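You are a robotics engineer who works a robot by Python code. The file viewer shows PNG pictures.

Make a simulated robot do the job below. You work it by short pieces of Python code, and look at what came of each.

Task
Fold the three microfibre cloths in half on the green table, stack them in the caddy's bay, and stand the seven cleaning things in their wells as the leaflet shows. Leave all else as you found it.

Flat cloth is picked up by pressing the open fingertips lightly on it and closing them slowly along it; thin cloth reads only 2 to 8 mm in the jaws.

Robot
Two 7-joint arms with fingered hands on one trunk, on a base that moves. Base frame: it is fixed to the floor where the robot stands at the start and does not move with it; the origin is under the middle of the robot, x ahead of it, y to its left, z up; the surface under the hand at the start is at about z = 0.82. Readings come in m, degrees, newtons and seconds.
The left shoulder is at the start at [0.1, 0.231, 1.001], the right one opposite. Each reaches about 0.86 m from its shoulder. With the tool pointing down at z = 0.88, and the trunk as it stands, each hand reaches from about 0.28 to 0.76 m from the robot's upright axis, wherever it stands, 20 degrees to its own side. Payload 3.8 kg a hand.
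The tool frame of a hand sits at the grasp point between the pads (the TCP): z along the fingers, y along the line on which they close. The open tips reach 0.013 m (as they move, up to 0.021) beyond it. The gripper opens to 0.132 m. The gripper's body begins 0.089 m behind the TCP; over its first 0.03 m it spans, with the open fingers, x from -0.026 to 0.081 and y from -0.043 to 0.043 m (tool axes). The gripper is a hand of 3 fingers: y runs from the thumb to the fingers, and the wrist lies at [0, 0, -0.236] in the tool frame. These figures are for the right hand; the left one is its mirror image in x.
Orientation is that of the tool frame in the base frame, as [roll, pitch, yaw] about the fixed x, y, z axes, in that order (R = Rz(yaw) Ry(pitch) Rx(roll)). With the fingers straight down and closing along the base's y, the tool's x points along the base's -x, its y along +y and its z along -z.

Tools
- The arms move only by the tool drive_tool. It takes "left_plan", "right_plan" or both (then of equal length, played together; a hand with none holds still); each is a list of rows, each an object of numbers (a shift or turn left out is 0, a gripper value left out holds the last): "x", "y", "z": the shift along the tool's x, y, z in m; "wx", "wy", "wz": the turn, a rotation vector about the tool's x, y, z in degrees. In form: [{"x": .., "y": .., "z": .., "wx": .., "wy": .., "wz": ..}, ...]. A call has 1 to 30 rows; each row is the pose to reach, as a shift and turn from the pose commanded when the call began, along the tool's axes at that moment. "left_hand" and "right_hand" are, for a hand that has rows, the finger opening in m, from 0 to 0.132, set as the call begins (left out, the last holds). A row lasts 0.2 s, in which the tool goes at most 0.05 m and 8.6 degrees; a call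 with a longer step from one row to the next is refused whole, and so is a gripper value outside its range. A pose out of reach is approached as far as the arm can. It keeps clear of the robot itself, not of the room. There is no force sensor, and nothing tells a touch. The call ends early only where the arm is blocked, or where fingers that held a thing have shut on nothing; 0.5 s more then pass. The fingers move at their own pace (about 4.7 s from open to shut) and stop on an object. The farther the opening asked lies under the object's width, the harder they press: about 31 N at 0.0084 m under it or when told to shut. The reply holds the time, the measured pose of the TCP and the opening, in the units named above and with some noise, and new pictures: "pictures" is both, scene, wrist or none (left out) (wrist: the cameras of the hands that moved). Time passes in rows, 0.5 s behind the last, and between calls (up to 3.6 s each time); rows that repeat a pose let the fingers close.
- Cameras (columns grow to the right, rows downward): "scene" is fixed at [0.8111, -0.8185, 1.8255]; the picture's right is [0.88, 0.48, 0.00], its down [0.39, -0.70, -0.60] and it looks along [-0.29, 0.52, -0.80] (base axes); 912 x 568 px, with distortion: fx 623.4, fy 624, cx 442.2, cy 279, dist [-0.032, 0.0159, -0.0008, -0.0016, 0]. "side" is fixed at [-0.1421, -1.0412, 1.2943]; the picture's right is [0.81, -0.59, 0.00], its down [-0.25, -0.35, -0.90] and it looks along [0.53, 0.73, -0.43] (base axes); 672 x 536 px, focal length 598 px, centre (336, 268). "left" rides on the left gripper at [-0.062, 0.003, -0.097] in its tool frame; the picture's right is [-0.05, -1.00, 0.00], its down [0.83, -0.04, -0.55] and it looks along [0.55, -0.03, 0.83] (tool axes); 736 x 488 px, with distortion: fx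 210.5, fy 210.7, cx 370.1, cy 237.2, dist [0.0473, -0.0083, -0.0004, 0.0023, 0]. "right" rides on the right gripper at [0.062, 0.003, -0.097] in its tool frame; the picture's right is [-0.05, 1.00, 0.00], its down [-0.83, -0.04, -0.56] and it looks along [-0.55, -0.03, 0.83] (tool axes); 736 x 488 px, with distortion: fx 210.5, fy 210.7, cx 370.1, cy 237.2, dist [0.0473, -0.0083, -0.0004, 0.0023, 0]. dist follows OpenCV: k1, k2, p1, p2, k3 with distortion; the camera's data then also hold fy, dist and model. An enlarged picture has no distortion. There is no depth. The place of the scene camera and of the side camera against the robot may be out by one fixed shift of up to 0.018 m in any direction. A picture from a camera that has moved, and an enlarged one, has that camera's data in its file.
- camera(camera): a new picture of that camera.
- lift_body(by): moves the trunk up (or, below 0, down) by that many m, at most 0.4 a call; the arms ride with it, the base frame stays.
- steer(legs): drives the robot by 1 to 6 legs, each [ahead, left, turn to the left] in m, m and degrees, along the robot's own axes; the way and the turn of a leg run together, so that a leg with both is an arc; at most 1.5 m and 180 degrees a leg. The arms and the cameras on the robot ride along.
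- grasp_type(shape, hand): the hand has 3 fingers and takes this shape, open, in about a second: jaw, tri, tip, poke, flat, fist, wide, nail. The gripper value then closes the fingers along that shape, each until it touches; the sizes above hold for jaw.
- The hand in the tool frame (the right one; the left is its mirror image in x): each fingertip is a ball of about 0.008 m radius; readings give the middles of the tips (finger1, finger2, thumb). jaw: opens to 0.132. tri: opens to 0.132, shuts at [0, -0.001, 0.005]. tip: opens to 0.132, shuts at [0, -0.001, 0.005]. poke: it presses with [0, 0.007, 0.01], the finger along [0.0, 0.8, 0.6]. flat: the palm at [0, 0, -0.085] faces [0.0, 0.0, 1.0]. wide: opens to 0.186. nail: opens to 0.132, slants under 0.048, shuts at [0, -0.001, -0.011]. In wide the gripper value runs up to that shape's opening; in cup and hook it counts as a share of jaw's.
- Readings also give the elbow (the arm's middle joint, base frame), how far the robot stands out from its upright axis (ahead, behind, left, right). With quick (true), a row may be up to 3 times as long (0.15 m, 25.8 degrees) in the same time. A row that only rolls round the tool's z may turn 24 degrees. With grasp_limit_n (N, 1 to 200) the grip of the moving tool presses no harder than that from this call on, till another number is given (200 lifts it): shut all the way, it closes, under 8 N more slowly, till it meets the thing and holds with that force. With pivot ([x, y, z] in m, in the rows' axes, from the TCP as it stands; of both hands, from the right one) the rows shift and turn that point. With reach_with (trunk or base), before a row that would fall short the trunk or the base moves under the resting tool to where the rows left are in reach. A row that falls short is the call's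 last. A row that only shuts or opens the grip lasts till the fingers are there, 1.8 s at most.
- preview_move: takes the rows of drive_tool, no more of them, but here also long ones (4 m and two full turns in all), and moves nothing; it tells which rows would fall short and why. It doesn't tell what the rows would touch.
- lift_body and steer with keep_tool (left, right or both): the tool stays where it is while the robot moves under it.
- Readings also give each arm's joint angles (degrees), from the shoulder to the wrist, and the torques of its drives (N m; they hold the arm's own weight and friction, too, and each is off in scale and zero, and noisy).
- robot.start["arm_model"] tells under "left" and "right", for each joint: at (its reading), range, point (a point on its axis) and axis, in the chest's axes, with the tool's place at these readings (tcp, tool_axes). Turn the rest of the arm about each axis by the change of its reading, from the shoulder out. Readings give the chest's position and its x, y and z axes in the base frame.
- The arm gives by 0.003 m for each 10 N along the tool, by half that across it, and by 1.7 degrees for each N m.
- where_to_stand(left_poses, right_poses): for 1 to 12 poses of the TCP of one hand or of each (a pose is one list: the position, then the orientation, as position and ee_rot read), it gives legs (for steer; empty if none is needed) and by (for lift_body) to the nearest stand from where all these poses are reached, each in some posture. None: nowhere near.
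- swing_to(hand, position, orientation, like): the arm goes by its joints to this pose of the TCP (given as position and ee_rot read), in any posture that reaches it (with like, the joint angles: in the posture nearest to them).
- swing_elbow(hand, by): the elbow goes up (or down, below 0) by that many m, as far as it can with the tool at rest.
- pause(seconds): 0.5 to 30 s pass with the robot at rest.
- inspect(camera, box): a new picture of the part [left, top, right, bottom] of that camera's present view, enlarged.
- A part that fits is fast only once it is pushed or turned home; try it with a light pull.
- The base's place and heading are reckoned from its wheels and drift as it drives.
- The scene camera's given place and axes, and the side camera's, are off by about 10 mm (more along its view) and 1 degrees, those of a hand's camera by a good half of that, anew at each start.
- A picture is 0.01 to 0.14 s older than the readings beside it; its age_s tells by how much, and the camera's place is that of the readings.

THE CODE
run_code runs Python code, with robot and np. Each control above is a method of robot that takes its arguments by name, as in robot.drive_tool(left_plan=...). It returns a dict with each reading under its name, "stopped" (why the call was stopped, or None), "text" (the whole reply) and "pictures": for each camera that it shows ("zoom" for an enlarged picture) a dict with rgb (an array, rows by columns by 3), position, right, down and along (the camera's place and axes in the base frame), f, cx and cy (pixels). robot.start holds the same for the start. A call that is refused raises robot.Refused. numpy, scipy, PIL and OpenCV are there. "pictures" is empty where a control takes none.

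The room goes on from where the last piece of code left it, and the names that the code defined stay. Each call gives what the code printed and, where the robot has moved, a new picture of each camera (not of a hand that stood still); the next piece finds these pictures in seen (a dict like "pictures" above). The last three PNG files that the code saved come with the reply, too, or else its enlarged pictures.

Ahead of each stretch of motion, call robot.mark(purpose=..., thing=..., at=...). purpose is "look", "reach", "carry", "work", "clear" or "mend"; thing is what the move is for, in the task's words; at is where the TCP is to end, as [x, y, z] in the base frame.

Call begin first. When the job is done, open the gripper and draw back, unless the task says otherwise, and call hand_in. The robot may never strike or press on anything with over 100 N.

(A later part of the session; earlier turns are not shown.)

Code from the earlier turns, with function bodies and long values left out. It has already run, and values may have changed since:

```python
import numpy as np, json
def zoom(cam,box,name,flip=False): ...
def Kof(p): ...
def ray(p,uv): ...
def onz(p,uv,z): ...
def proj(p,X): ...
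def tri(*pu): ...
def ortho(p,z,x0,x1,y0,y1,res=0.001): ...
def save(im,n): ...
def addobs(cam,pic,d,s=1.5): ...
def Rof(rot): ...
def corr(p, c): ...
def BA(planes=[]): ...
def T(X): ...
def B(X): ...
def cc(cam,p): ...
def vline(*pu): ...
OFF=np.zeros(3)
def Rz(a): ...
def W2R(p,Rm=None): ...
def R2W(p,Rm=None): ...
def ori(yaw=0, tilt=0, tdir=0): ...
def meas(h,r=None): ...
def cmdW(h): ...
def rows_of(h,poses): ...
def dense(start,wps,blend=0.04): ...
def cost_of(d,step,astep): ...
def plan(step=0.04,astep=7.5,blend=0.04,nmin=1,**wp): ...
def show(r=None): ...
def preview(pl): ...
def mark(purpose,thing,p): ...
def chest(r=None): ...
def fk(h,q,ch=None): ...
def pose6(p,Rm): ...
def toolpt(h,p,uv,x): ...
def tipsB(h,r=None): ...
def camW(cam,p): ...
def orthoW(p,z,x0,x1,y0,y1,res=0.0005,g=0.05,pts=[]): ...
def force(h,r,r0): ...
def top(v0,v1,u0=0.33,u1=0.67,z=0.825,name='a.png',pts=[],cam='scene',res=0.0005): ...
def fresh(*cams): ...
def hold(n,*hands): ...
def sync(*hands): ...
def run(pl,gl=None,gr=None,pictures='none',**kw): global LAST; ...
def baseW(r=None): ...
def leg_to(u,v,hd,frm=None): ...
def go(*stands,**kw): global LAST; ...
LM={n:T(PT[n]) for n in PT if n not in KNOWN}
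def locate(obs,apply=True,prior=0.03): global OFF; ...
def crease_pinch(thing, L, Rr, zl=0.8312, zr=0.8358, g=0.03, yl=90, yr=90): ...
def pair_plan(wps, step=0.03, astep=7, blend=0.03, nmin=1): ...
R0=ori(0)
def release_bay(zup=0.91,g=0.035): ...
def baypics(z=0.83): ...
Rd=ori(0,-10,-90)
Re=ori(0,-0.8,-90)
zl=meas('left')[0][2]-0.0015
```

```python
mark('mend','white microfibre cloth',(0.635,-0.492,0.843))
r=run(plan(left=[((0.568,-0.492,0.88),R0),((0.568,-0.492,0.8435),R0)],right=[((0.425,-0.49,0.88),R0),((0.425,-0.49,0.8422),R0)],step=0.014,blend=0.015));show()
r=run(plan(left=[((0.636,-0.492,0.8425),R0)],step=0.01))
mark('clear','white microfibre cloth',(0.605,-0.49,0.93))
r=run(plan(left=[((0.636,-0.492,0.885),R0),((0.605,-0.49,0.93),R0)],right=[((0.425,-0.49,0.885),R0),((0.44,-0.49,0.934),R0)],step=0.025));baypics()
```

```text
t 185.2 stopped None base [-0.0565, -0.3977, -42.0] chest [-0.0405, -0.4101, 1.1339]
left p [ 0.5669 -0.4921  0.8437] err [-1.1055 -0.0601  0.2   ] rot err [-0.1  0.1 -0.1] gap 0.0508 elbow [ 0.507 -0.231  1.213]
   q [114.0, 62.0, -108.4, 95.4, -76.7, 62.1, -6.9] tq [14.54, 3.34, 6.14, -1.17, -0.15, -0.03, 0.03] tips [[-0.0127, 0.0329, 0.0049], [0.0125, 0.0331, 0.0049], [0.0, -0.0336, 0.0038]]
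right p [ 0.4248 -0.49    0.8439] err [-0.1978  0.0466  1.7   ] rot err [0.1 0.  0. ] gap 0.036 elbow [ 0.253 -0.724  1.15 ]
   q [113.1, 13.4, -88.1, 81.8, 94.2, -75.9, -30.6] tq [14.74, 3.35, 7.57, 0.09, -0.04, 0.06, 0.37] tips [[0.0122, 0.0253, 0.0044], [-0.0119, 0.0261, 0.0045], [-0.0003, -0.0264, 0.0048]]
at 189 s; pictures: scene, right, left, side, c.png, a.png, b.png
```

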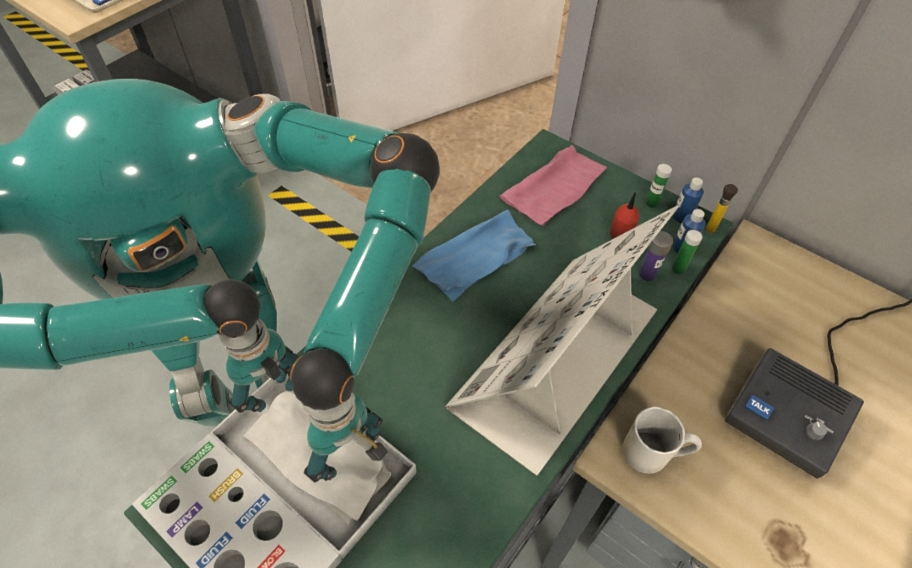

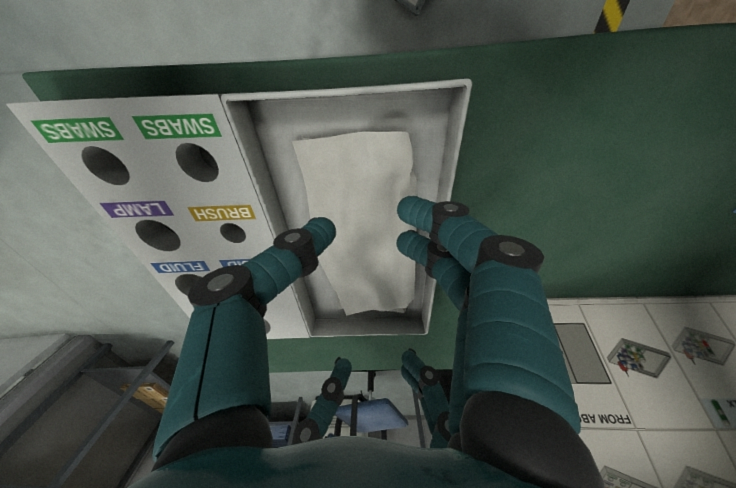

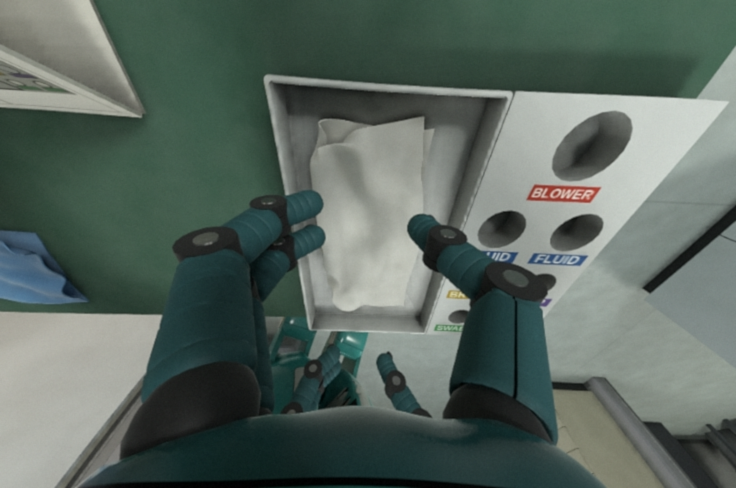

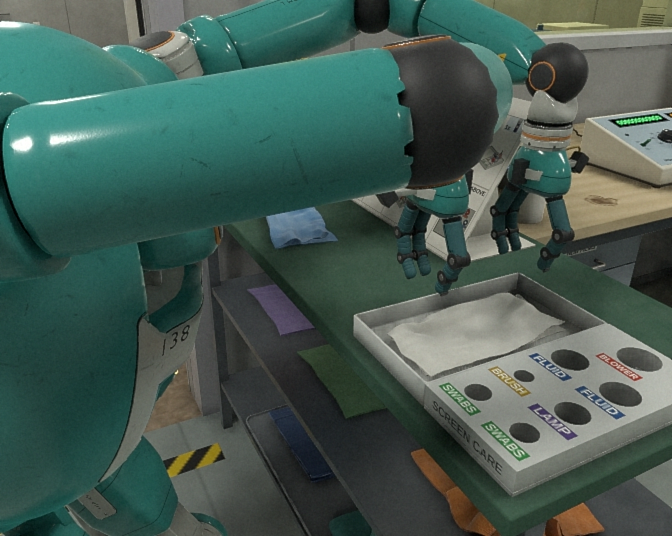

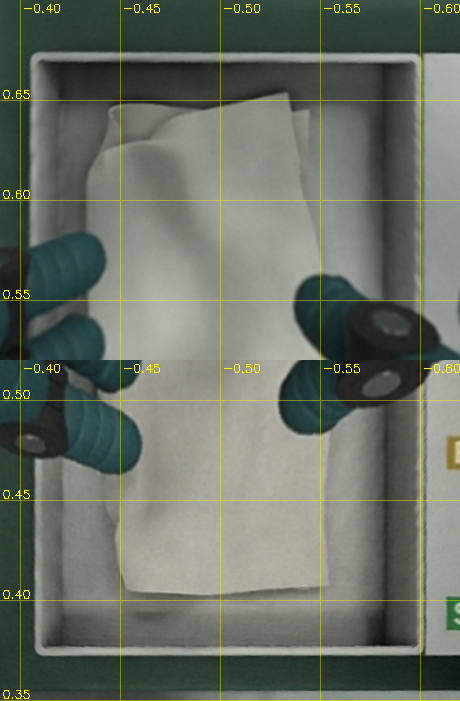

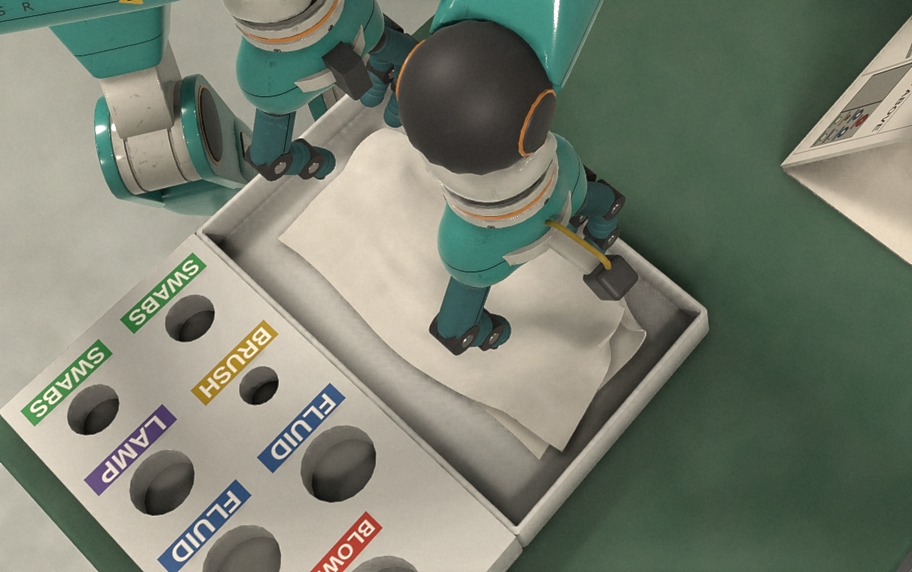

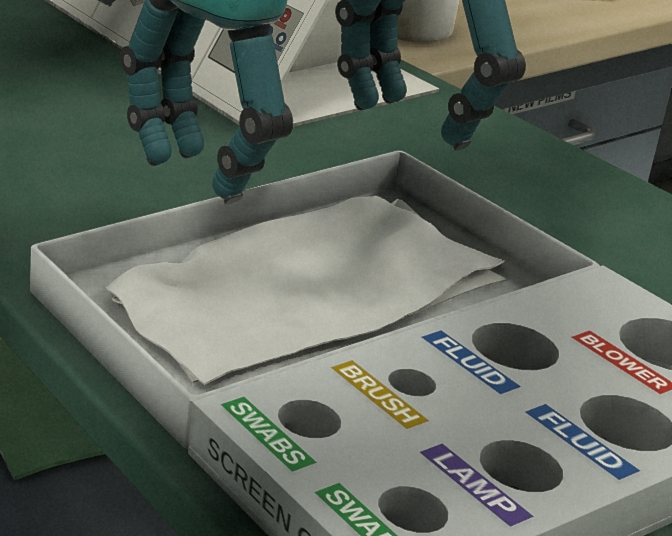

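```python
def rel(x,y,z,b=None):
    u,v,h=b or baseW();p=Rz(h)@[x,y,0];return np.array([u+p[0],v+p[1],z])
mark('reach','blue microfibre cloth',(0.44,0.10,0.832))
hd=baseW()[2]
r=run(plan(left=[(rel(0.43,0.085,0.92),ori(90+hd))],right=[(rel(0.43,-0.085,0.924),ori(90+hd))],step=0.04),gl=0.03,gr=0.03)
r=go((0.005,0.085,-11));show()
top(-0.18,0.2,u0=0.33,u1=0.62);
```

```text
legs [[-0.1821, 0.4521, 20.86]] stopped None base [  0.0049   0.0873 -11.2558]
t 196.3 stopped None base [0.0249, 0.0825, -21.4] chest [0.0431, 0.0755, 1.1338]
left p [0.4412 0.0848 0.9195] err [0. 0. 0.] rot err [0. 0. 0.] gap 0.0287 elbow [0.404 0.35  1.287]
   q [131.4, 52.3, -109.6, 112.5, -71.0, 62.1, 77.0] tq [14.5, 2.79, 6.19, -2.03, -0.01, 0.15, 0.03] tips [[-0.0117, 0.023, 0.0056], [0.0119, 0.0221, 0.0049], [0.0006, -0.0238, 0.0038]]
right p [ 0.4073 -0.0824  0.9238] err [0. 0. 0.] rot err [0. 0. 0.] gap 0.0297 elbow [ 0.277 -0.349  1.193]
   q [108.7, 55.1, -80.2, 112.8, 97.0, -82.8, -99.1] tq [14.9, 3.14, 9.06, 0.23, 0.09, 0.02, 0.29] tips [[0.0127, 0.0234, 0.0039], [-0.0121, 0.0234, 0.0052], [0.0, -0.0239, 0.0039]]
at 196 s; pictures: scene, right, left, side, a.png
```

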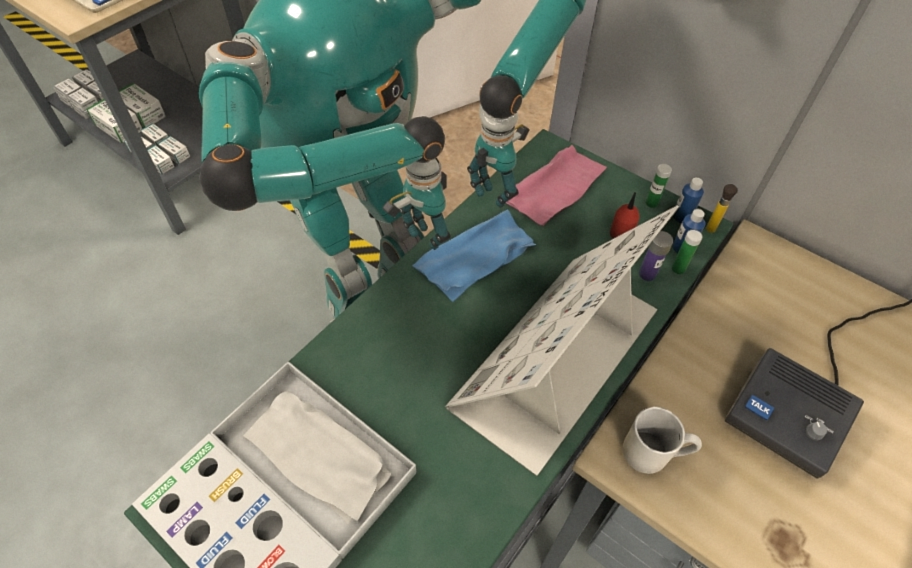

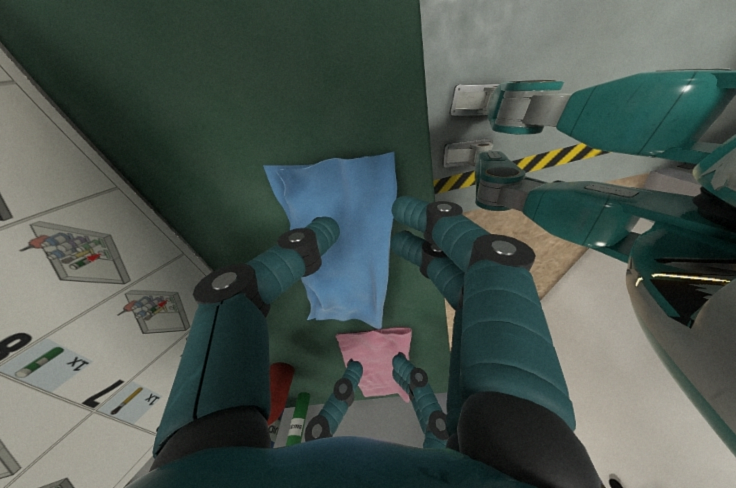

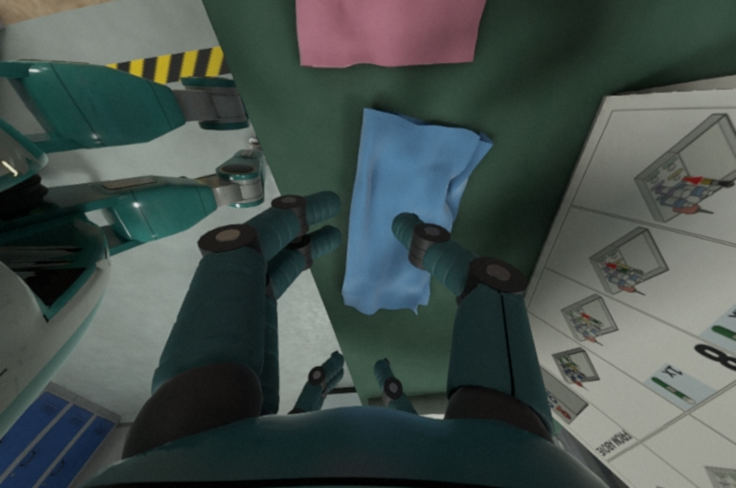

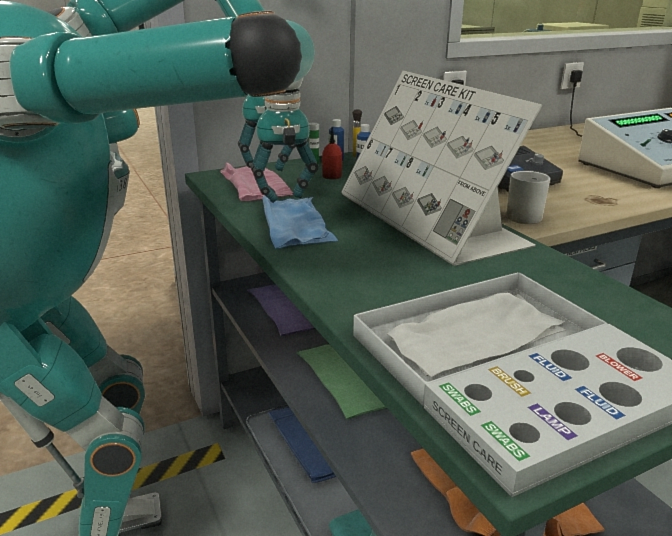

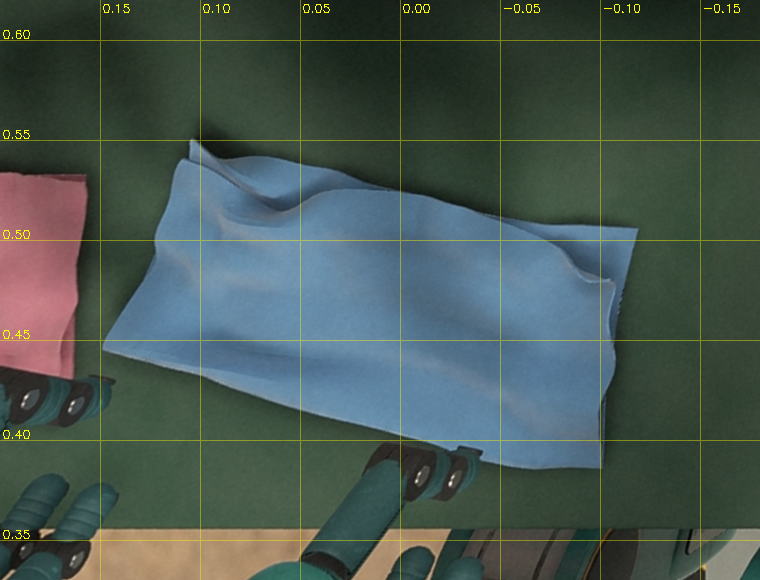

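```python
import inspect as _ins
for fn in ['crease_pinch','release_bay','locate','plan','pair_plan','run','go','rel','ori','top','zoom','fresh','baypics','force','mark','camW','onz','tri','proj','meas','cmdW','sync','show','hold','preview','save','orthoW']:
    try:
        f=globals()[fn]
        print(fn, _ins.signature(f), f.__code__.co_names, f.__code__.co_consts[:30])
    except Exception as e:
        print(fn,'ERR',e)
print(OFF)
print(LM)
show()
```

```text
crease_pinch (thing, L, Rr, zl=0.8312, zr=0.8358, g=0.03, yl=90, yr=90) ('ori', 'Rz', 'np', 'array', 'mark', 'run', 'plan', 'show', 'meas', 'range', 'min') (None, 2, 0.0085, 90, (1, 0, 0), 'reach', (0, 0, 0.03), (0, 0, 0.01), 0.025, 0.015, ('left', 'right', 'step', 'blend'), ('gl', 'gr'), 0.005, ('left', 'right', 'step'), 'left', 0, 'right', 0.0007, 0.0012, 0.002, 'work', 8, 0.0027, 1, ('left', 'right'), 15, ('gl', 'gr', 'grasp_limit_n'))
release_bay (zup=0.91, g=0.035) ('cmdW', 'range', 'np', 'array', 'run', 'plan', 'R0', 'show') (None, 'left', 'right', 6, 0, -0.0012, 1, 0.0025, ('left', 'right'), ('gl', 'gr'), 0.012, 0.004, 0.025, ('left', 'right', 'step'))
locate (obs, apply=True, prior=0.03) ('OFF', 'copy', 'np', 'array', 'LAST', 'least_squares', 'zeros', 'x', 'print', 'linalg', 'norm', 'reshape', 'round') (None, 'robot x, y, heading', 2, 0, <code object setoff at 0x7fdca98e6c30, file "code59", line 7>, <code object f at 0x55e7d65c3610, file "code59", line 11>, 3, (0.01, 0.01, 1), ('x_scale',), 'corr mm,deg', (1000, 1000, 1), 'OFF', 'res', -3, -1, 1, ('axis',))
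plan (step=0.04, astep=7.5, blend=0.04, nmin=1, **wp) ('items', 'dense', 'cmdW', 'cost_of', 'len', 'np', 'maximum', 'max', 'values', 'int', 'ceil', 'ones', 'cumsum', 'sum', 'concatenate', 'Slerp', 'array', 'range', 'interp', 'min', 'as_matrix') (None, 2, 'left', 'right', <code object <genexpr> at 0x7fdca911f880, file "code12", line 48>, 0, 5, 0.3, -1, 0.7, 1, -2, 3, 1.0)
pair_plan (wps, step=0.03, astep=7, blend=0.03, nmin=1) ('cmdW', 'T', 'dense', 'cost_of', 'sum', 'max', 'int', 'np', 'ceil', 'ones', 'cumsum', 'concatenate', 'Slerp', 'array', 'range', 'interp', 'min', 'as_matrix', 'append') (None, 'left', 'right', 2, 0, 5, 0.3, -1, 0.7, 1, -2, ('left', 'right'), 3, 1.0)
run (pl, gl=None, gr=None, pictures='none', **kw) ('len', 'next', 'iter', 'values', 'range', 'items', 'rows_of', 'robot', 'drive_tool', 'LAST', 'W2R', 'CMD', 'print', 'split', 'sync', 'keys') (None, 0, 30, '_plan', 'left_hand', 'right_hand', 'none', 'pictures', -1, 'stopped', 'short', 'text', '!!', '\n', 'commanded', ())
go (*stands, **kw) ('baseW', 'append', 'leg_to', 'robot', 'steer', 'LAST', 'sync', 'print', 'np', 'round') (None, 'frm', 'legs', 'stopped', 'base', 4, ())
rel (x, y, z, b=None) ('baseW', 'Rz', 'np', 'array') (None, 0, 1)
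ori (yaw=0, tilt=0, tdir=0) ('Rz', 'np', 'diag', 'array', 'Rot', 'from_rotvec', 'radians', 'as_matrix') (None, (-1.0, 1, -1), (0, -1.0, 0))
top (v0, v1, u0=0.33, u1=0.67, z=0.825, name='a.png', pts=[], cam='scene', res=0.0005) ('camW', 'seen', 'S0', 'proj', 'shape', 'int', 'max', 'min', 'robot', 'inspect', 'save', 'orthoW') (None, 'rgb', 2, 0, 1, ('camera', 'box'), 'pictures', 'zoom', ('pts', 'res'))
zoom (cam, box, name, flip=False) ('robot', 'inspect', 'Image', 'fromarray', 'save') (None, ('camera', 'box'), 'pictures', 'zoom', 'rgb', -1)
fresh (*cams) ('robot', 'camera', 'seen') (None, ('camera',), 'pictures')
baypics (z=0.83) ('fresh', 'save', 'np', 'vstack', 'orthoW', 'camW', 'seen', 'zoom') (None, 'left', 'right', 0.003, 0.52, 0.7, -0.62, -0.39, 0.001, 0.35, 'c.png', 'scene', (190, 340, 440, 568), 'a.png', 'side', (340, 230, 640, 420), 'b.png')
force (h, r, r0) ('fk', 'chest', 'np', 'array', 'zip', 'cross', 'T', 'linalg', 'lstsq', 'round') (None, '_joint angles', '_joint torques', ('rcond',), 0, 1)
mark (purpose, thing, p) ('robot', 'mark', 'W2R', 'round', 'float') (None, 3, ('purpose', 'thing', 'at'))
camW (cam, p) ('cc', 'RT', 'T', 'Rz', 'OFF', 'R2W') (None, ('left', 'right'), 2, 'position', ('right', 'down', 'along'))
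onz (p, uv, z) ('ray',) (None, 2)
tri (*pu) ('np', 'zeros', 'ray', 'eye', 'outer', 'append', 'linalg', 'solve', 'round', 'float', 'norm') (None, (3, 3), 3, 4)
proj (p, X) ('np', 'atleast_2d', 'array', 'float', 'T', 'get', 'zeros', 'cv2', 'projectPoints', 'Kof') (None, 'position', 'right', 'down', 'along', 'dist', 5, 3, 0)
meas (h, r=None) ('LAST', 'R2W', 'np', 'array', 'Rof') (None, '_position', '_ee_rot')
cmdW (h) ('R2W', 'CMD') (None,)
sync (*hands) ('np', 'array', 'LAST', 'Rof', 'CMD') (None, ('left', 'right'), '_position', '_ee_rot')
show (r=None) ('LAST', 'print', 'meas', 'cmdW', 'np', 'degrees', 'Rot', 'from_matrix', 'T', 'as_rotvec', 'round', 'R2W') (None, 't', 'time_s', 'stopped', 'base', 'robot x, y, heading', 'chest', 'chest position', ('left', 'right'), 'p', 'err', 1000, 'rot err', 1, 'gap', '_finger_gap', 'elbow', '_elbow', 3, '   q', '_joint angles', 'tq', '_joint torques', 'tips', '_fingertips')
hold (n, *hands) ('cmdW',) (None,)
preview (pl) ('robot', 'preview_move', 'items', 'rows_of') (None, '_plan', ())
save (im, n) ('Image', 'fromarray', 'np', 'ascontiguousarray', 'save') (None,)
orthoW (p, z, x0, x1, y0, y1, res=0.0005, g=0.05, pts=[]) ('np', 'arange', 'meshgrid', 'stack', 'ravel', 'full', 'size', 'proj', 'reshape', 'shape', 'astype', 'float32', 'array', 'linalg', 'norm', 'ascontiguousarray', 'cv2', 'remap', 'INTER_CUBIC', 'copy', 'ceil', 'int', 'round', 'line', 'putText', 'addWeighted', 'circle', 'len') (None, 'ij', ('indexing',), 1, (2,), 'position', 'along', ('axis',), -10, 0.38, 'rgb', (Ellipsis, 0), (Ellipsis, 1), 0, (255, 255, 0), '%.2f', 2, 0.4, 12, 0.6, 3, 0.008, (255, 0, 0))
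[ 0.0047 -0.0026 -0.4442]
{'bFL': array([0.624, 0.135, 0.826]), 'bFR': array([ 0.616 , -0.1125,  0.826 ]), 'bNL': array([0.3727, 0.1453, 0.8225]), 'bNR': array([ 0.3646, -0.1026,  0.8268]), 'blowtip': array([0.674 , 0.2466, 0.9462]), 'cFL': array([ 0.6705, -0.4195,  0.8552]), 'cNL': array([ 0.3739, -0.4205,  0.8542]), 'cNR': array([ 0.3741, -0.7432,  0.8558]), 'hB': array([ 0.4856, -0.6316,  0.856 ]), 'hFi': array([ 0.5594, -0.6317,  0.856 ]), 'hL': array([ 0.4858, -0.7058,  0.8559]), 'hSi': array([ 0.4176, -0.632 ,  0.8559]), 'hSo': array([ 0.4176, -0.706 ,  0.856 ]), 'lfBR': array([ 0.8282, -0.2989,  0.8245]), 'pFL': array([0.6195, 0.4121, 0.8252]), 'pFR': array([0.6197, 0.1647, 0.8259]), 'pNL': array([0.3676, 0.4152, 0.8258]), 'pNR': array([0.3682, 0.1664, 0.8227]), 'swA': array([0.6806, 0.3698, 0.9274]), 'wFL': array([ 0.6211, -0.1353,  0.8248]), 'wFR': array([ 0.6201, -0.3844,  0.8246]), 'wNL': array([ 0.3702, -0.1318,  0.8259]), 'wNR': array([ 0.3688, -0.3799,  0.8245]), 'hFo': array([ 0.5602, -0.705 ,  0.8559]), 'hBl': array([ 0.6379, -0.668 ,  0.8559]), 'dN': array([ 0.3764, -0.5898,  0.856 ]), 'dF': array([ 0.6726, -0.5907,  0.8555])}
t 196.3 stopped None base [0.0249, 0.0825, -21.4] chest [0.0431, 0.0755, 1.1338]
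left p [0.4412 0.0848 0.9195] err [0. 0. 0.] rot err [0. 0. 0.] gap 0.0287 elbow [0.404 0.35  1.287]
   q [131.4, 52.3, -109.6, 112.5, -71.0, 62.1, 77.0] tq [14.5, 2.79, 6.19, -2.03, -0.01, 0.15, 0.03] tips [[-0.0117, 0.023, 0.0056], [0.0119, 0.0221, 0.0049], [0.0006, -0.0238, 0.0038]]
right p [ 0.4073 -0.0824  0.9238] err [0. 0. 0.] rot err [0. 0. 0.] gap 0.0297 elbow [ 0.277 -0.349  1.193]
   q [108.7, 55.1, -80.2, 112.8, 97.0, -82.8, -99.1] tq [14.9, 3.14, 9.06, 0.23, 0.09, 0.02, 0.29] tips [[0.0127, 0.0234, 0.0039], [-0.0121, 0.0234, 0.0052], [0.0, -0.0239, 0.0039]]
at 196 s; pictures: none, as the robot has not moved
```

```python
fresh('left','right','scene','side')
save(seen['left']['rgb'],'a.png'); save(seen['right']['rgb'],'b.png'); save(seen['scene']['rgb'],'c.png')
```

```text
at 196 s; pictures: a.png, b.png, c.png
```

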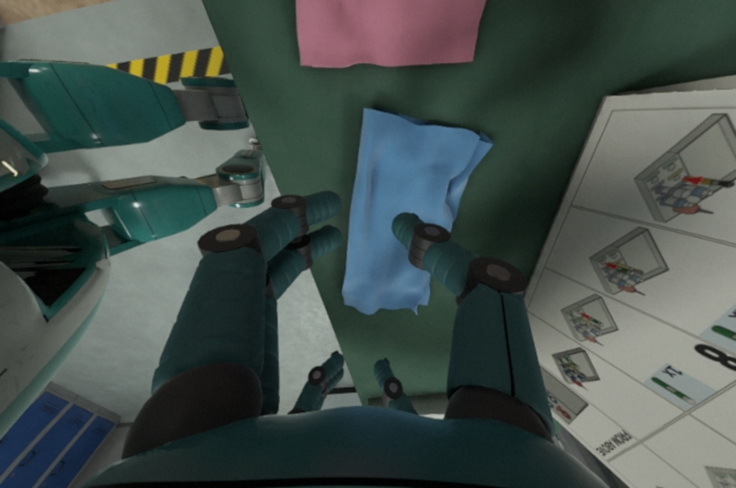

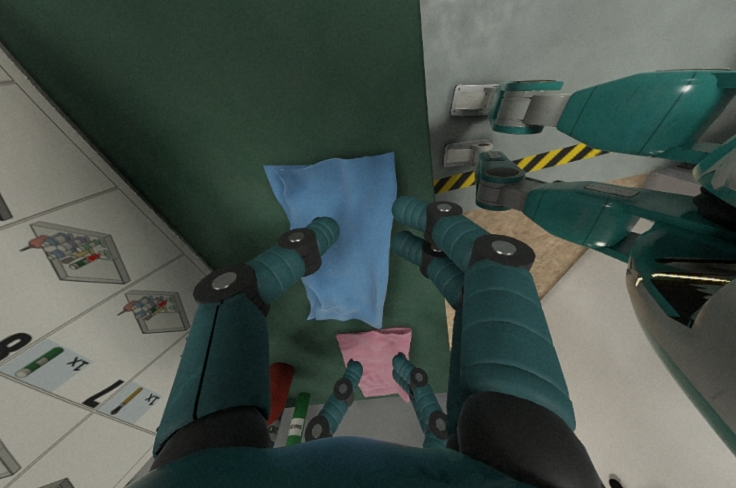

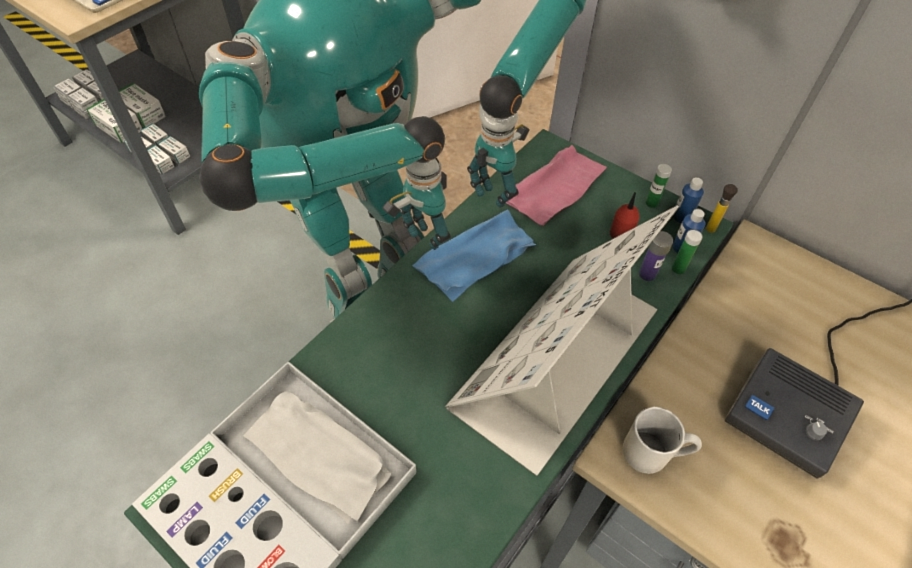

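```python
top(-0.16,0.2,0.33,0.62,0.825,'a.png')
L=orthoW(camW('left',seen['left']),0.825,0.33,0.62,-0.16,0.2,res=0.0007)
Rr=orthoW(camW('right',seen['right']),0.825,0.33,0.62,-0.16,0.2,res=0.0007)
save(np.vstack([L,Rr]),'b.png')
import dis
dis.dis(crease_pinch)
```

```text
10 (('left', 'right', 'step', 'blend'))
                CALL_KW                  4
                LOAD_FAST_LOAD_FAST     85 (g, g)
                LOAD_CONST              11 (('gl', 'gr'))
                CALL_KW                  3
                STORE_FAST              15 (r)

   8            LOAD_GLOBAL             11 (run + NULL)
                LOAD_GLOBAL             13 (plan + NULL)
                LOAD_FAST_LOAD_FAST    217 (pL, Rl)
                BUILD_TUPLE              2
                BUILD_LIST               1
                LOAD_FAST_LOAD_FAST    234 (pR, Rq)
                BUILD_TUPLE              2
                BUILD_LIST               1
                LOAD_CONST              12 (0.005)
                LOAD_CONST              13 (('left', 'right', 'step'))
                CALL_KW                  3
                CALL                     1
                STORE_FAST              15 (r)
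                LOAD_GLOBAL             15 (show + NULL)
                CALL                     0
                POP_TOP

   9            LOAD_GLOBAL             17 (meas + NULL)
                LOAD_CONST              14 ('left')
                CALL                     1
                LOAD_CONST              15 (0)
                BINARY_SUBSCR
                LOAD_CONST               1 (2)
                BINARY_SUBSCR
                STORE_FAST               3 (zl)
                LOAD_GLOBAL             17 (meas + NULL)
                LOAD_CONST              16 ('right')
                CALL                     1
                LOAD_CONST              15 (0)
                BINARY_SUBSCR
                LOAD_CONST               1 (2)
                BINARY_SUBSCR
                STORE_FAST               4 (zr)

  10            LOAD_FAST_LOAD_FAST     61 (zl, pL)
                LOAD_CONST               1 (2)
                BINARY_SUBSCR
                BINARY_OP               10 (-)
                STORE_FAST              16 (el)
                LOAD_FAST_LOAD_FAST     78 (zr, pR)
                LOAD_CONST               1 (2)
                BINARY_SUBSCR
                BINARY_OP               10 (-)
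                STORE_FAST              17 (er)

  11            LOAD_FAST                3 (zl)
                LOAD_FAST               16 (el)
                LOAD_CONST              17 (0.0007)
                COMPARE_OP             148 (bool(>))
                POP_JUMP_IF_FALSE        2 (to L1)
                LOAD_CONST              18 (0.0012)
                JUMP_FORWARD             1 (to L2)
        L1:     LOAD_CONST              19 (0.002)
        L2:     BINARY_OP               10 (-)
                LOAD_FAST               13 (pL)
                LOAD_CONST               1 (2)
                STORE_SUBSCR
                LOAD_FAST                4 (zr)
                LOAD_FAST               17 (er)
                LOAD_CONST              17 (0.0007)
                COMPARE_OP             148 (bool(>))
                POP_JUMP_IF_FALSE        2 (to L3)
                LOAD_CONST              18 (0.0012)
                JUMP_FORWARD             1 (to L4)
        L3:     LOAD_CONST              19 (0.002)
        L4:     BINARY_OP               10 (-)
                LOAD_FAST               14 (pR)
                LOAD_CONST               1 (2)
                STORE_SUBSCR

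  12            LOAD_GLOBAL              9 (mark + NULL)
                LOAD_CONST              20 ('work')
                LOAD_FAST_LOAD_FAST     13 (thing, pL)
                CALL                     3
                POP_TOP

  13            LOAD_GLOBAL             19 (range + NULL)
                LOAD_CONST              21 (8)
                CALL                     1
                GET_ITER
                LOAD_FAST_AND_CLEAR     18 (i)
                SWAP                     2
        L5:     BUILD_LIST               0
                SWAP                     2
                GET_ITER
        L6:     FOR_ITER                24 (to L7)
                STORE_FAST              18 (i)
                LOAD_GLOBAL             21 (min + NULL)
                LOAD_FAST                5 (g)
                LOAD_CONST               1 (2)
                BINARY_OP               11 (/)
                LOAD_CONST              22 (0.0027)
                LOAD_FAST               18 (i)
                LOAD_CONST              23 (1)
                BINARY_OP                0 (+)
                BINARY_OP                5 (*)
                CALL                     2
                LIST_APPEND              2
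                JUMP_BACKWARD           26 (to L6)
        L7:     END_FOR
                POP_TOP
        L8:     STORE_FAST              19 (sh)
                STORE_FAST              18 (i)

  14            LOAD_GLOBAL             11 (run + NULL)
                LOAD_FAST               19 (sh)
                GET_ITER
                LOAD_FAST_AND_CLEAR     20 (s)
                SWAP                     2
        L9:     BUILD_LIST               0
                SWAP                     2
                GET_ITER
       L10:     FOR_ITER                13 (to L11)
                STORE_FAST              20 (s)
                LOAD_FAST               13 (pL)
                LOAD_FAST               20 (s)
                LOAD_FAST               11 (dl)
                BINARY_OP                5 (*)
                BINARY_OP                0 (+)
                LOAD_FAST                9 (Rl)
                BUILD_TUPLE              2
                LIST_APPEND              2
                JUMP_BACKWARD           15 (to L10)
       L11:     END_FOR
                POP_TOP
       L12:     SWAP                     2
                STORE_FAST              20 (s)
                LOAD_FAST               19 (sh)
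                GET_ITER
                LOAD_FAST_AND_CLEAR     20 (s)
                SWAP                     2
       L13:     BUILD_LIST               0
                SWAP                     2
                GET_ITER
       L14:     FOR_ITER                13 (to L15)
                STORE_FAST              20 (s)
                LOAD_FAST               14 (pR)
                LOAD_FAST               20 (s)
                LOAD_FAST               12 (dr)
                BINARY_OP                5 (*)
                BINARY_OP                0 (+)
                LOAD_FAST               10 (Rq)
                BUILD_TUPLE              2
                LIST_APPEND              2
                JUMP_BACKWARD           15 (to L14)
       L15:     END_FOR
                POP_TOP
       L16:     SWAP                     2
                STORE_FAST              20 (s)
                LOAD_CONST              24 (('left', 'right'))
                BUILD_CONST_KEY_MAP      2
                LOAD_CONST              15 (0)
                LOAD_CONST              15 (0)
                LOAD_CONST              25 (15)
                LOAD_CONST              26 (('gl', 'gr', 'grasp_limit_n'))
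                CALL_KW                  4
                STORE_FAST              15 (r)
                LOAD_GLOBAL             15 (show + NULL)
                CALL                     0
                POP_TOP
                RETURN_CONST             0 (None)

  --   L17:     SWAP                     2
                POP_TOP

  13            SWAP                     2
                STORE_FAST              18 (i)
                RERAISE                  0

  --   L18:     SWAP                     2
                POP_TOP

  14            SWAP                     2
                STORE_FAST              20 (s)
                RERAISE                  0

  --   L19:     SWAP                     2
                POP_TOP

  14            SWAP                     2
                STORE_FAST              20 (s)
                RERAISE                  0
ExceptionTable:
  L5 to L8 -> L17 [2]
  L9 to L12 -> L18 [4]
  L13 to L16 -> L19 [5]
at 196 s; pictures: a.png, b.png
```

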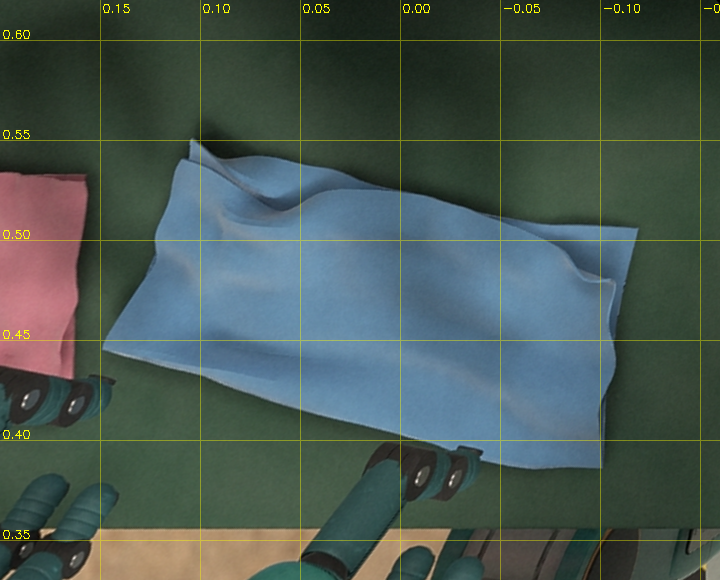

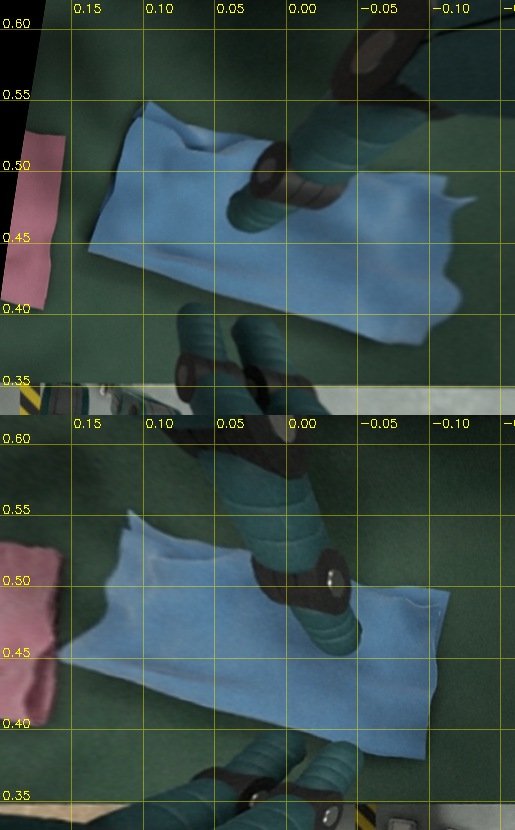

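```python
locate([('right',seen['right'],{(0.506,-0.118,0.823):(263,165),(0.386,-0.10,0.824):(394,152)}),
        ('left',seen['left'],{(0.532,0.157,0.825):(473,62),(0.634,0.121,0.826):(604,96)})])
L=orthoW(camW('left',seen['left']),0.825,0.33,0.62,-0.16,0.2,res=0.0007)
Rr=orthoW(camW('right',seen['right']),0.825,0.33,0.62,-0.16,0.2,res=0.0007)
save(np.vstack([L,Rr]),'b.png')
zoom('side',(150,200,450,380),'a.png')
show()
import io,contextlib
s=io.StringIO()
with contextlib.redirect_stdout(s): dis.dis(crease_pinch)
t=s.getvalue().split('\n')
print('\n'.join(' '.join(l.split()) for l in t[:150]))
```

```text
corr mm,deg [ 4.3309 -9.2626 -0.9606] OFF [-0.0008  0.0071 -1.4048] res [1.4 0.9 1.3 1. ]
t 196.3 stopped None base [0.0249, 0.0825, -21.4] chest [0.0431, 0.0755, 1.1338]
left p [0.447  0.0837 0.9195] err [0. 0. 0.] rot err [0. 0. 0.] gap 0.0287 elbow [0.405 0.348 1.287]
   q [131.4, 52.3, -109.6, 112.5, -71.0, 62.1, 77.0] tq [14.5, 2.79, 6.19, -2.03, -0.01, 0.15, 0.03] tips [[-0.0117, 0.023, 0.0056], [0.0119, 0.0221, 0.0049], [0.0006, -0.0238, 0.0038]]
right p [ 0.416  -0.084   0.9238] err [0. 0. 0.] rot err [0. 0. 0.] gap 0.0297 elbow [ 0.29  -0.353  1.193]
   q [108.7, 55.1, -80.2, 112.8, 97.0, -82.8, -99.1] tq [14.9, 3.14, 9.06, 0.23, 0.09, 0.02, 0.29] tips [[0.0127, 0.0234, 0.0039], [-0.0121, 0.0234, 0.0052], [0.0, -0.0239, 0.0039]]
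2 RESUME 0

4 LOAD_FAST 5 (g)
LOAD_CONST 1 (2)
BINARY_OP 11 (/)
LOAD_CONST 2 (0.0085)
BINARY_OP 0 (+)
STORE_FAST 8 (off)
LOAD_GLOBAL 1 (ori + NULL)
LOAD_FAST 6 (yl)
CALL 1
STORE_FAST 9 (Rl)
LOAD_GLOBAL 1 (ori + NULL)
LOAD_FAST 7 (yr)
CALL 1
STORE_FAST 10 (Rq)
LOAD_GLOBAL 3 (Rz + NULL)
LOAD_FAST 6 (yl)
LOAD_CONST 3 (90)
BINARY_OP 10 (-)
CALL 1
BUILD_LIST 0
LOAD_CONST 4 ((1, 0, 0))
LIST_EXTEND 1
BINARY_OP 4 (@)
STORE_FAST 11 (dl)
LOAD_GLOBAL 3 (Rz + NULL)
LOAD_FAST 7 (yr)
LOAD_CONST 3 (90)
BINARY_OP 10 (-)
CALL 1
BUILD_LIST 0
LOAD_CONST 4 ((1, 0, 0))
LIST_EXTEND 1
BINARY_OP 4 (@)
STORE_FAST 12 (dr)

5 LOAD_GLOBAL 4 (np)
LOAD_ATTR 7 (array + NULL|self)
BUILD_LIST 0
LOAD_FAST 1 (L)
LIST_EXTEND 1
LOAD_FAST 3 (zl)
LIST_APPEND 1
CALL 1
LOAD_FAST_LOAD_FAST 139 (off, dl)
BINARY_OP 5 (*)
BINARY_OP 10 (-)
STORE_FAST 13 (pL)
LOAD_GLOBAL 4 (np)
LOAD_ATTR 7 (array + NULL|self)
BUILD_LIST 0
LOAD_FAST 2 (Rr)
LIST_EXTEND 1
LOAD_FAST 4 (zr)
LIST_APPEND 1
CALL 1
LOAD_FAST_LOAD_FAST 140 (off, dr)
BINARY_OP 5 (*)
BINARY_OP 10 (-)
STORE_FAST 14 (pR)

6 LOAD_GLOBAL 9 (mark + NULL)
LOAD_CONST 5 ('reach')
LOAD_FAST_LOAD_FAST 13 (thing, pL)
CALL 3
POP_TOP

7 LOAD_GLOBAL 11 (run + NULL)
LOAD_GLOBAL 13 (plan + NULL)
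LOAD_FAST 13 (pL)
BUILD_LIST 0
LOAD_CONST 6 ((0, 0, 0.03))
LIST_EXTEND 1
BINARY_OP 0 (+)
LOAD_FAST 9 (Rl)
BUILD_TUPLE 2
LOAD_FAST 13 (pL)
BUILD_LIST 0
LOAD_CONST 7 ((0, 0, 0.01))
LIST_EXTEND 1
BINARY_OP 0 (+)
LOAD_FAST 9 (Rl)
BUILD_TUPLE 2
BUILD_LIST 2
LOAD_FAST 14 (pR)
BUILD_LIST 0
LOAD_CONST 6 ((0, 0, 0.03))
LIST_EXTEND 1
BINARY_OP 0 (+)
LOAD_FAST 10 (Rq)
BUILD_TUPLE 2
LOAD_FAST 14 (pR)
BUILD_LIST 0
LOAD_CONST 7 ((0, 0, 0.01))
LIST_EXTEND 1
BINARY_OP 0 (+)
LOAD_FAST 10 (Rq)
BUILD_TUPLE 2
BUILD_LIST 2
LOAD_CONST 8 (0.025)
LOAD_CONST 9 (0.015)
LOAD_CONST 10 (('left', 'right', 'step', 'blend'))
CALL_KW 4
LOAD_FAST_LOAD_FAST 85 (g, g)
LOAD_CONST 11 (('gl', 'gr'))
CALL_KW 3
STORE_FAST 15 (r)

8 LOAD_GLOBAL 11 (run + NULL)
LOAD_GLOBAL 13 (plan + NULL)
LOAD_FAST_LOAD_FAST 217 (pL, Rl)
BUILD_TUPLE 2
BUILD_LIST 1
LOAD_FAST_LOAD_FAST 234 (pR, Rq)
BUILD_TUPLE 2
BUILD_LIST 1
LOAD_CONST 12 (0.005)
LOAD_CONST 13 (('left', 'right', 'step'))
CALL_KW 3
CALL 1
STORE_FAST 15 (r)
LOAD_GLOBAL 15 (show + NULL)
CALL 0
POP_TOP

9 LOAD_GLOBAL 17 (meas + NULL)
LOAD_CONST 14 ('left')
CALL 1
LOAD_CONST 15 (0)
BINARY_SUBSCR
LOAD_CONST 1 (2)
BINARY_SUBSCR
STORE_FAST 3 (zl)
LOAD_GLOBAL 17 (meas + NULL)
LOAD_CONST 16 ('right')
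CALL 1
LOAD_CONST 15 (0)
BINARY_SUBSCR
LOAD_CONST 1 (2)
BINARY_SUBSCR
STORE_FAST 4 (zr)

10 LOAD_FAST_LOAD_FAST 61 (zl, pL)
LOAD_CONST 1 (2)
BINARY_SUBSCR
BINARY_OP 10 (-)
STORE_FAST 16 (el)
LOAD_FAST_LOAD_FAST 78 (zr, pR)
LOAD_CONST 1 (2)
at 196 s; pictures: b.png, a.png
```

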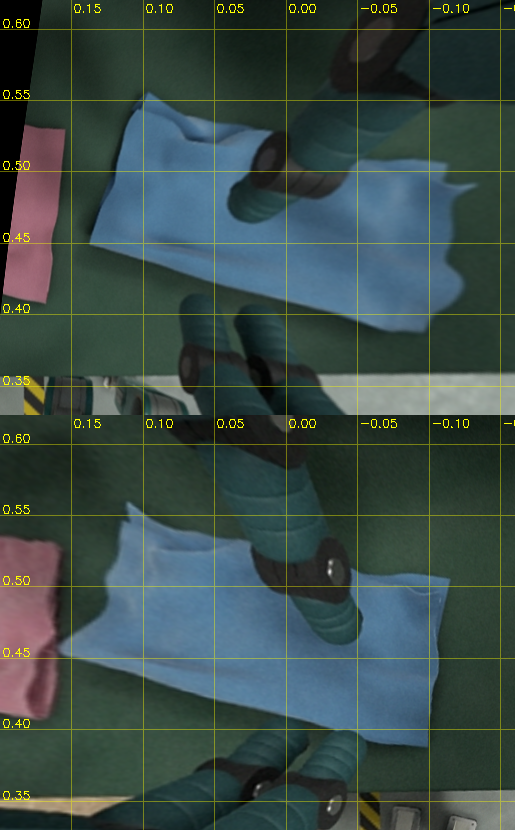

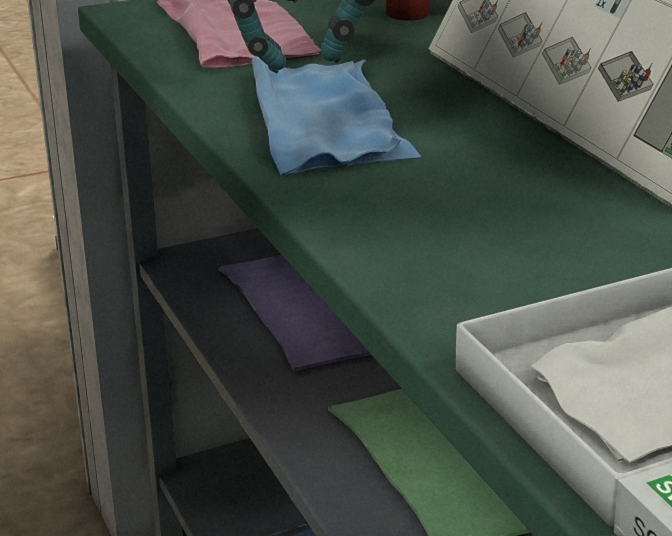

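```python
def crease_pinch2(thing,L,Rr,zl=0.8318,zr=0.8364,g=0.03,yl=90,yr=90,tilt=2):
    off=g/2+0.0085
    Rl=ori(yl,tilt,yl-90);Rq=ori(yr,tilt,yr-90)
    dl=Rz(yl-90)@[1,0,0];dr=Rz(yr-90)@[1,0,0]
    pL=np.array([*L,zl])-off*dl;pR=np.array([*Rr,zr])-off*dr
    mark('reach',thing,pL)
    run(plan(left=[(pL+[0,0,0.03],Rl),(pL+[0,0,0.01],Rl)],right=[(pR+[0,0,0.03],Rq),(pR+[0,0,0.01],Rq)],step=0.025,blend=0.015),gl=g,gr=g)
    run(plan(left=[(pL,Rl)],right=[(pR,Rq)],step=0.005));show()
    el=meas('left')[0][2]-pL[2];er=meas('right')[0][2]-pR[2]
    pL[2]=meas('left')[0][2]-(0.0012 if el>0.0007 else 0.002)
    pR[2]=meas('right')[0][2]-(0.0012 if er>0.0007 else 0.002)
    mark('work',thing,pL)
    sh=[min(g/2,0.0027*(i+1)) for i in range(8)]
    run({'left':[(pL+s*dl,Rl) for s in sh],'right':[(pR+s*dr,Rq) for s in sh]},gl=0,gr=0,grasp_limit_n=15);show()
R=ori(75,2,-15); print(R, 'z axis',R[:,2],'y axis',R[:,1])
crease_pinch2('blue cloth',(0.465,0.100),(0.419,-0.064),yl=75,yr=75)
fresh('left','right')
```

```text
[[-0.2588 -0.9653  0.0337]
 [-0.9659  0.2587 -0.009 ]
 [ 0.     -0.0349 -0.9994]] z axis [ 0.0337 -0.009  -0.9994] y axis [-0.9653  0.2587 -0.0349]
t 200.2 stopped None base [0.0249, 0.0828, -21.4] chest [0.0425, 0.0765, 1.1347]
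left p [0.4427 0.1053 0.8327] err [ 0.3991 -0.774   0.9   ] rot err [-0.1  0.1  0. ] gap 0.029 elbow [0.421 0.348 1.246]
   q [123.3, 50.4, -115.9, 115.6, -86.0, 52.3, 80.1] tq [13.68, 3.57, 5.42, -0.44, 0.14, 0.02, -0.03] tips [[-0.0119, 0.0235, 0.0048], [0.011, 0.0222, 0.0056], [0.0006, -0.0238, 0.0038]]
right p [ 0.3969 -0.0581  0.8368] err [ 0.609  -0.1523  0.4   ] rot err [-0.1  0.   0. ] gap 0.0294 elbow [ 0.307 -0.333  1.146]
   q [101.7, 48.4, -86.5, 115.7, 83.2, -76.5, -85.3] tq [15.39, 2.59, 8.46, 0.69, -0.04, 0.03, 0.39] tips [[0.0127, 0.0234, 0.0039], [-0.0121, 0.0234, 0.0052], [0.0, -0.0239, 0.0039]]
t 202.4 stopped None base [0.0249, 0.0828, -21.4] chest [0.0421, 0.0767, 1.1345]
left p [0.4566 0.1015 0.834 ] err [-0.1987 -0.6873  2.5   ] rot err [-0.1 -0.1 -0.1] gap 0.0 elbow [0.422 0.347 1.243]
   q [122.8, 50.0, -115.1, 112.5, -84.3, 53.0, 77.0] tq [13.11, 3.05, 4.76, -0.61, -0.15, -0.08, 0.05] tips [[-0.0121, 0.0078, 0.0058], [0.0118, 0.0065, 0.0059], [-0.0002, -0.0073, 0.005]]
right p [ 0.4105 -0.0613  0.8364] err [-0.3005  0.4846  1.6   ] rot err [-0.1  0.1  0.1] gap 0.0 elbow [ 0.307 -0.332  1.145]
   q [101.6, 48.2, -86.2, 112.7, 84.0, -76.4, -88.2] tq [14.2, 4.14, 7.23, 0.2, -0.51, -0.08, 0.38] tips [[0.0121, 0.0069, 0.0055], [-0.0119, 0.0063, 0.0057], [0.0002, -0.0073, 0.0046]]
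at 203 s; pictures: scene, right, left, side
```

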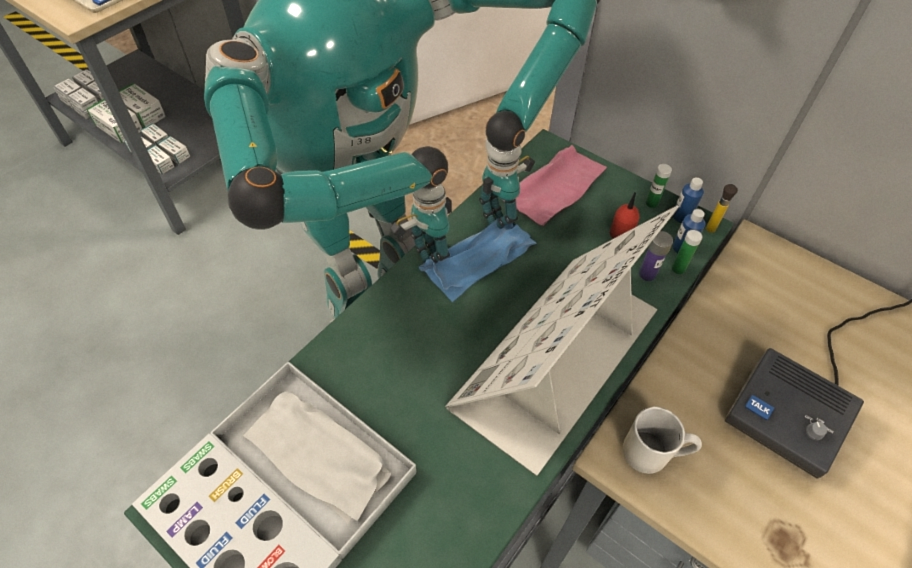

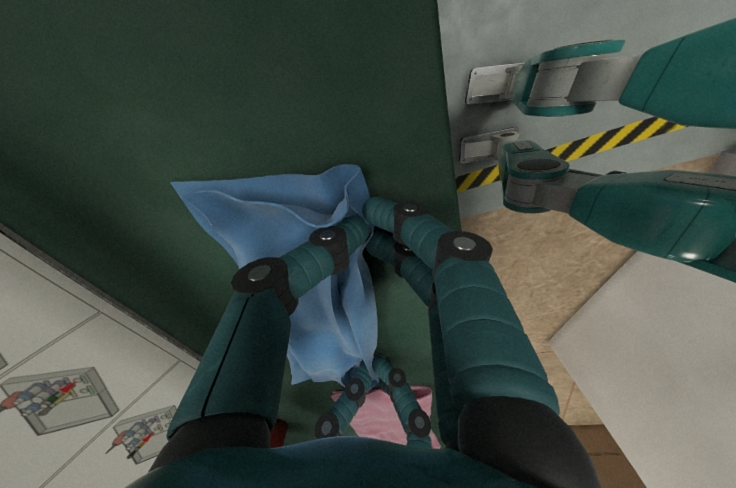

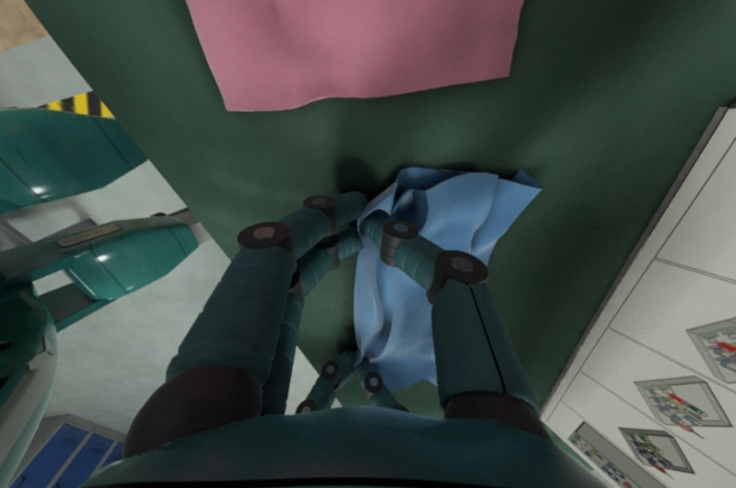

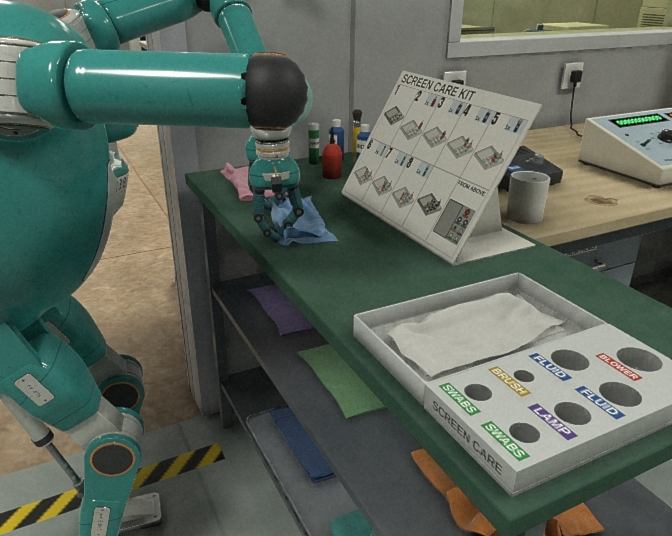

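```python
zoom('left',(290,140,470,290),'a.png');zoom('right',(270,140,450,290),'b.png');zoom('side',(210,160,360,260),'c.png')
```

```text
at 203 s; pictures: a.png, b.png, c.png
```

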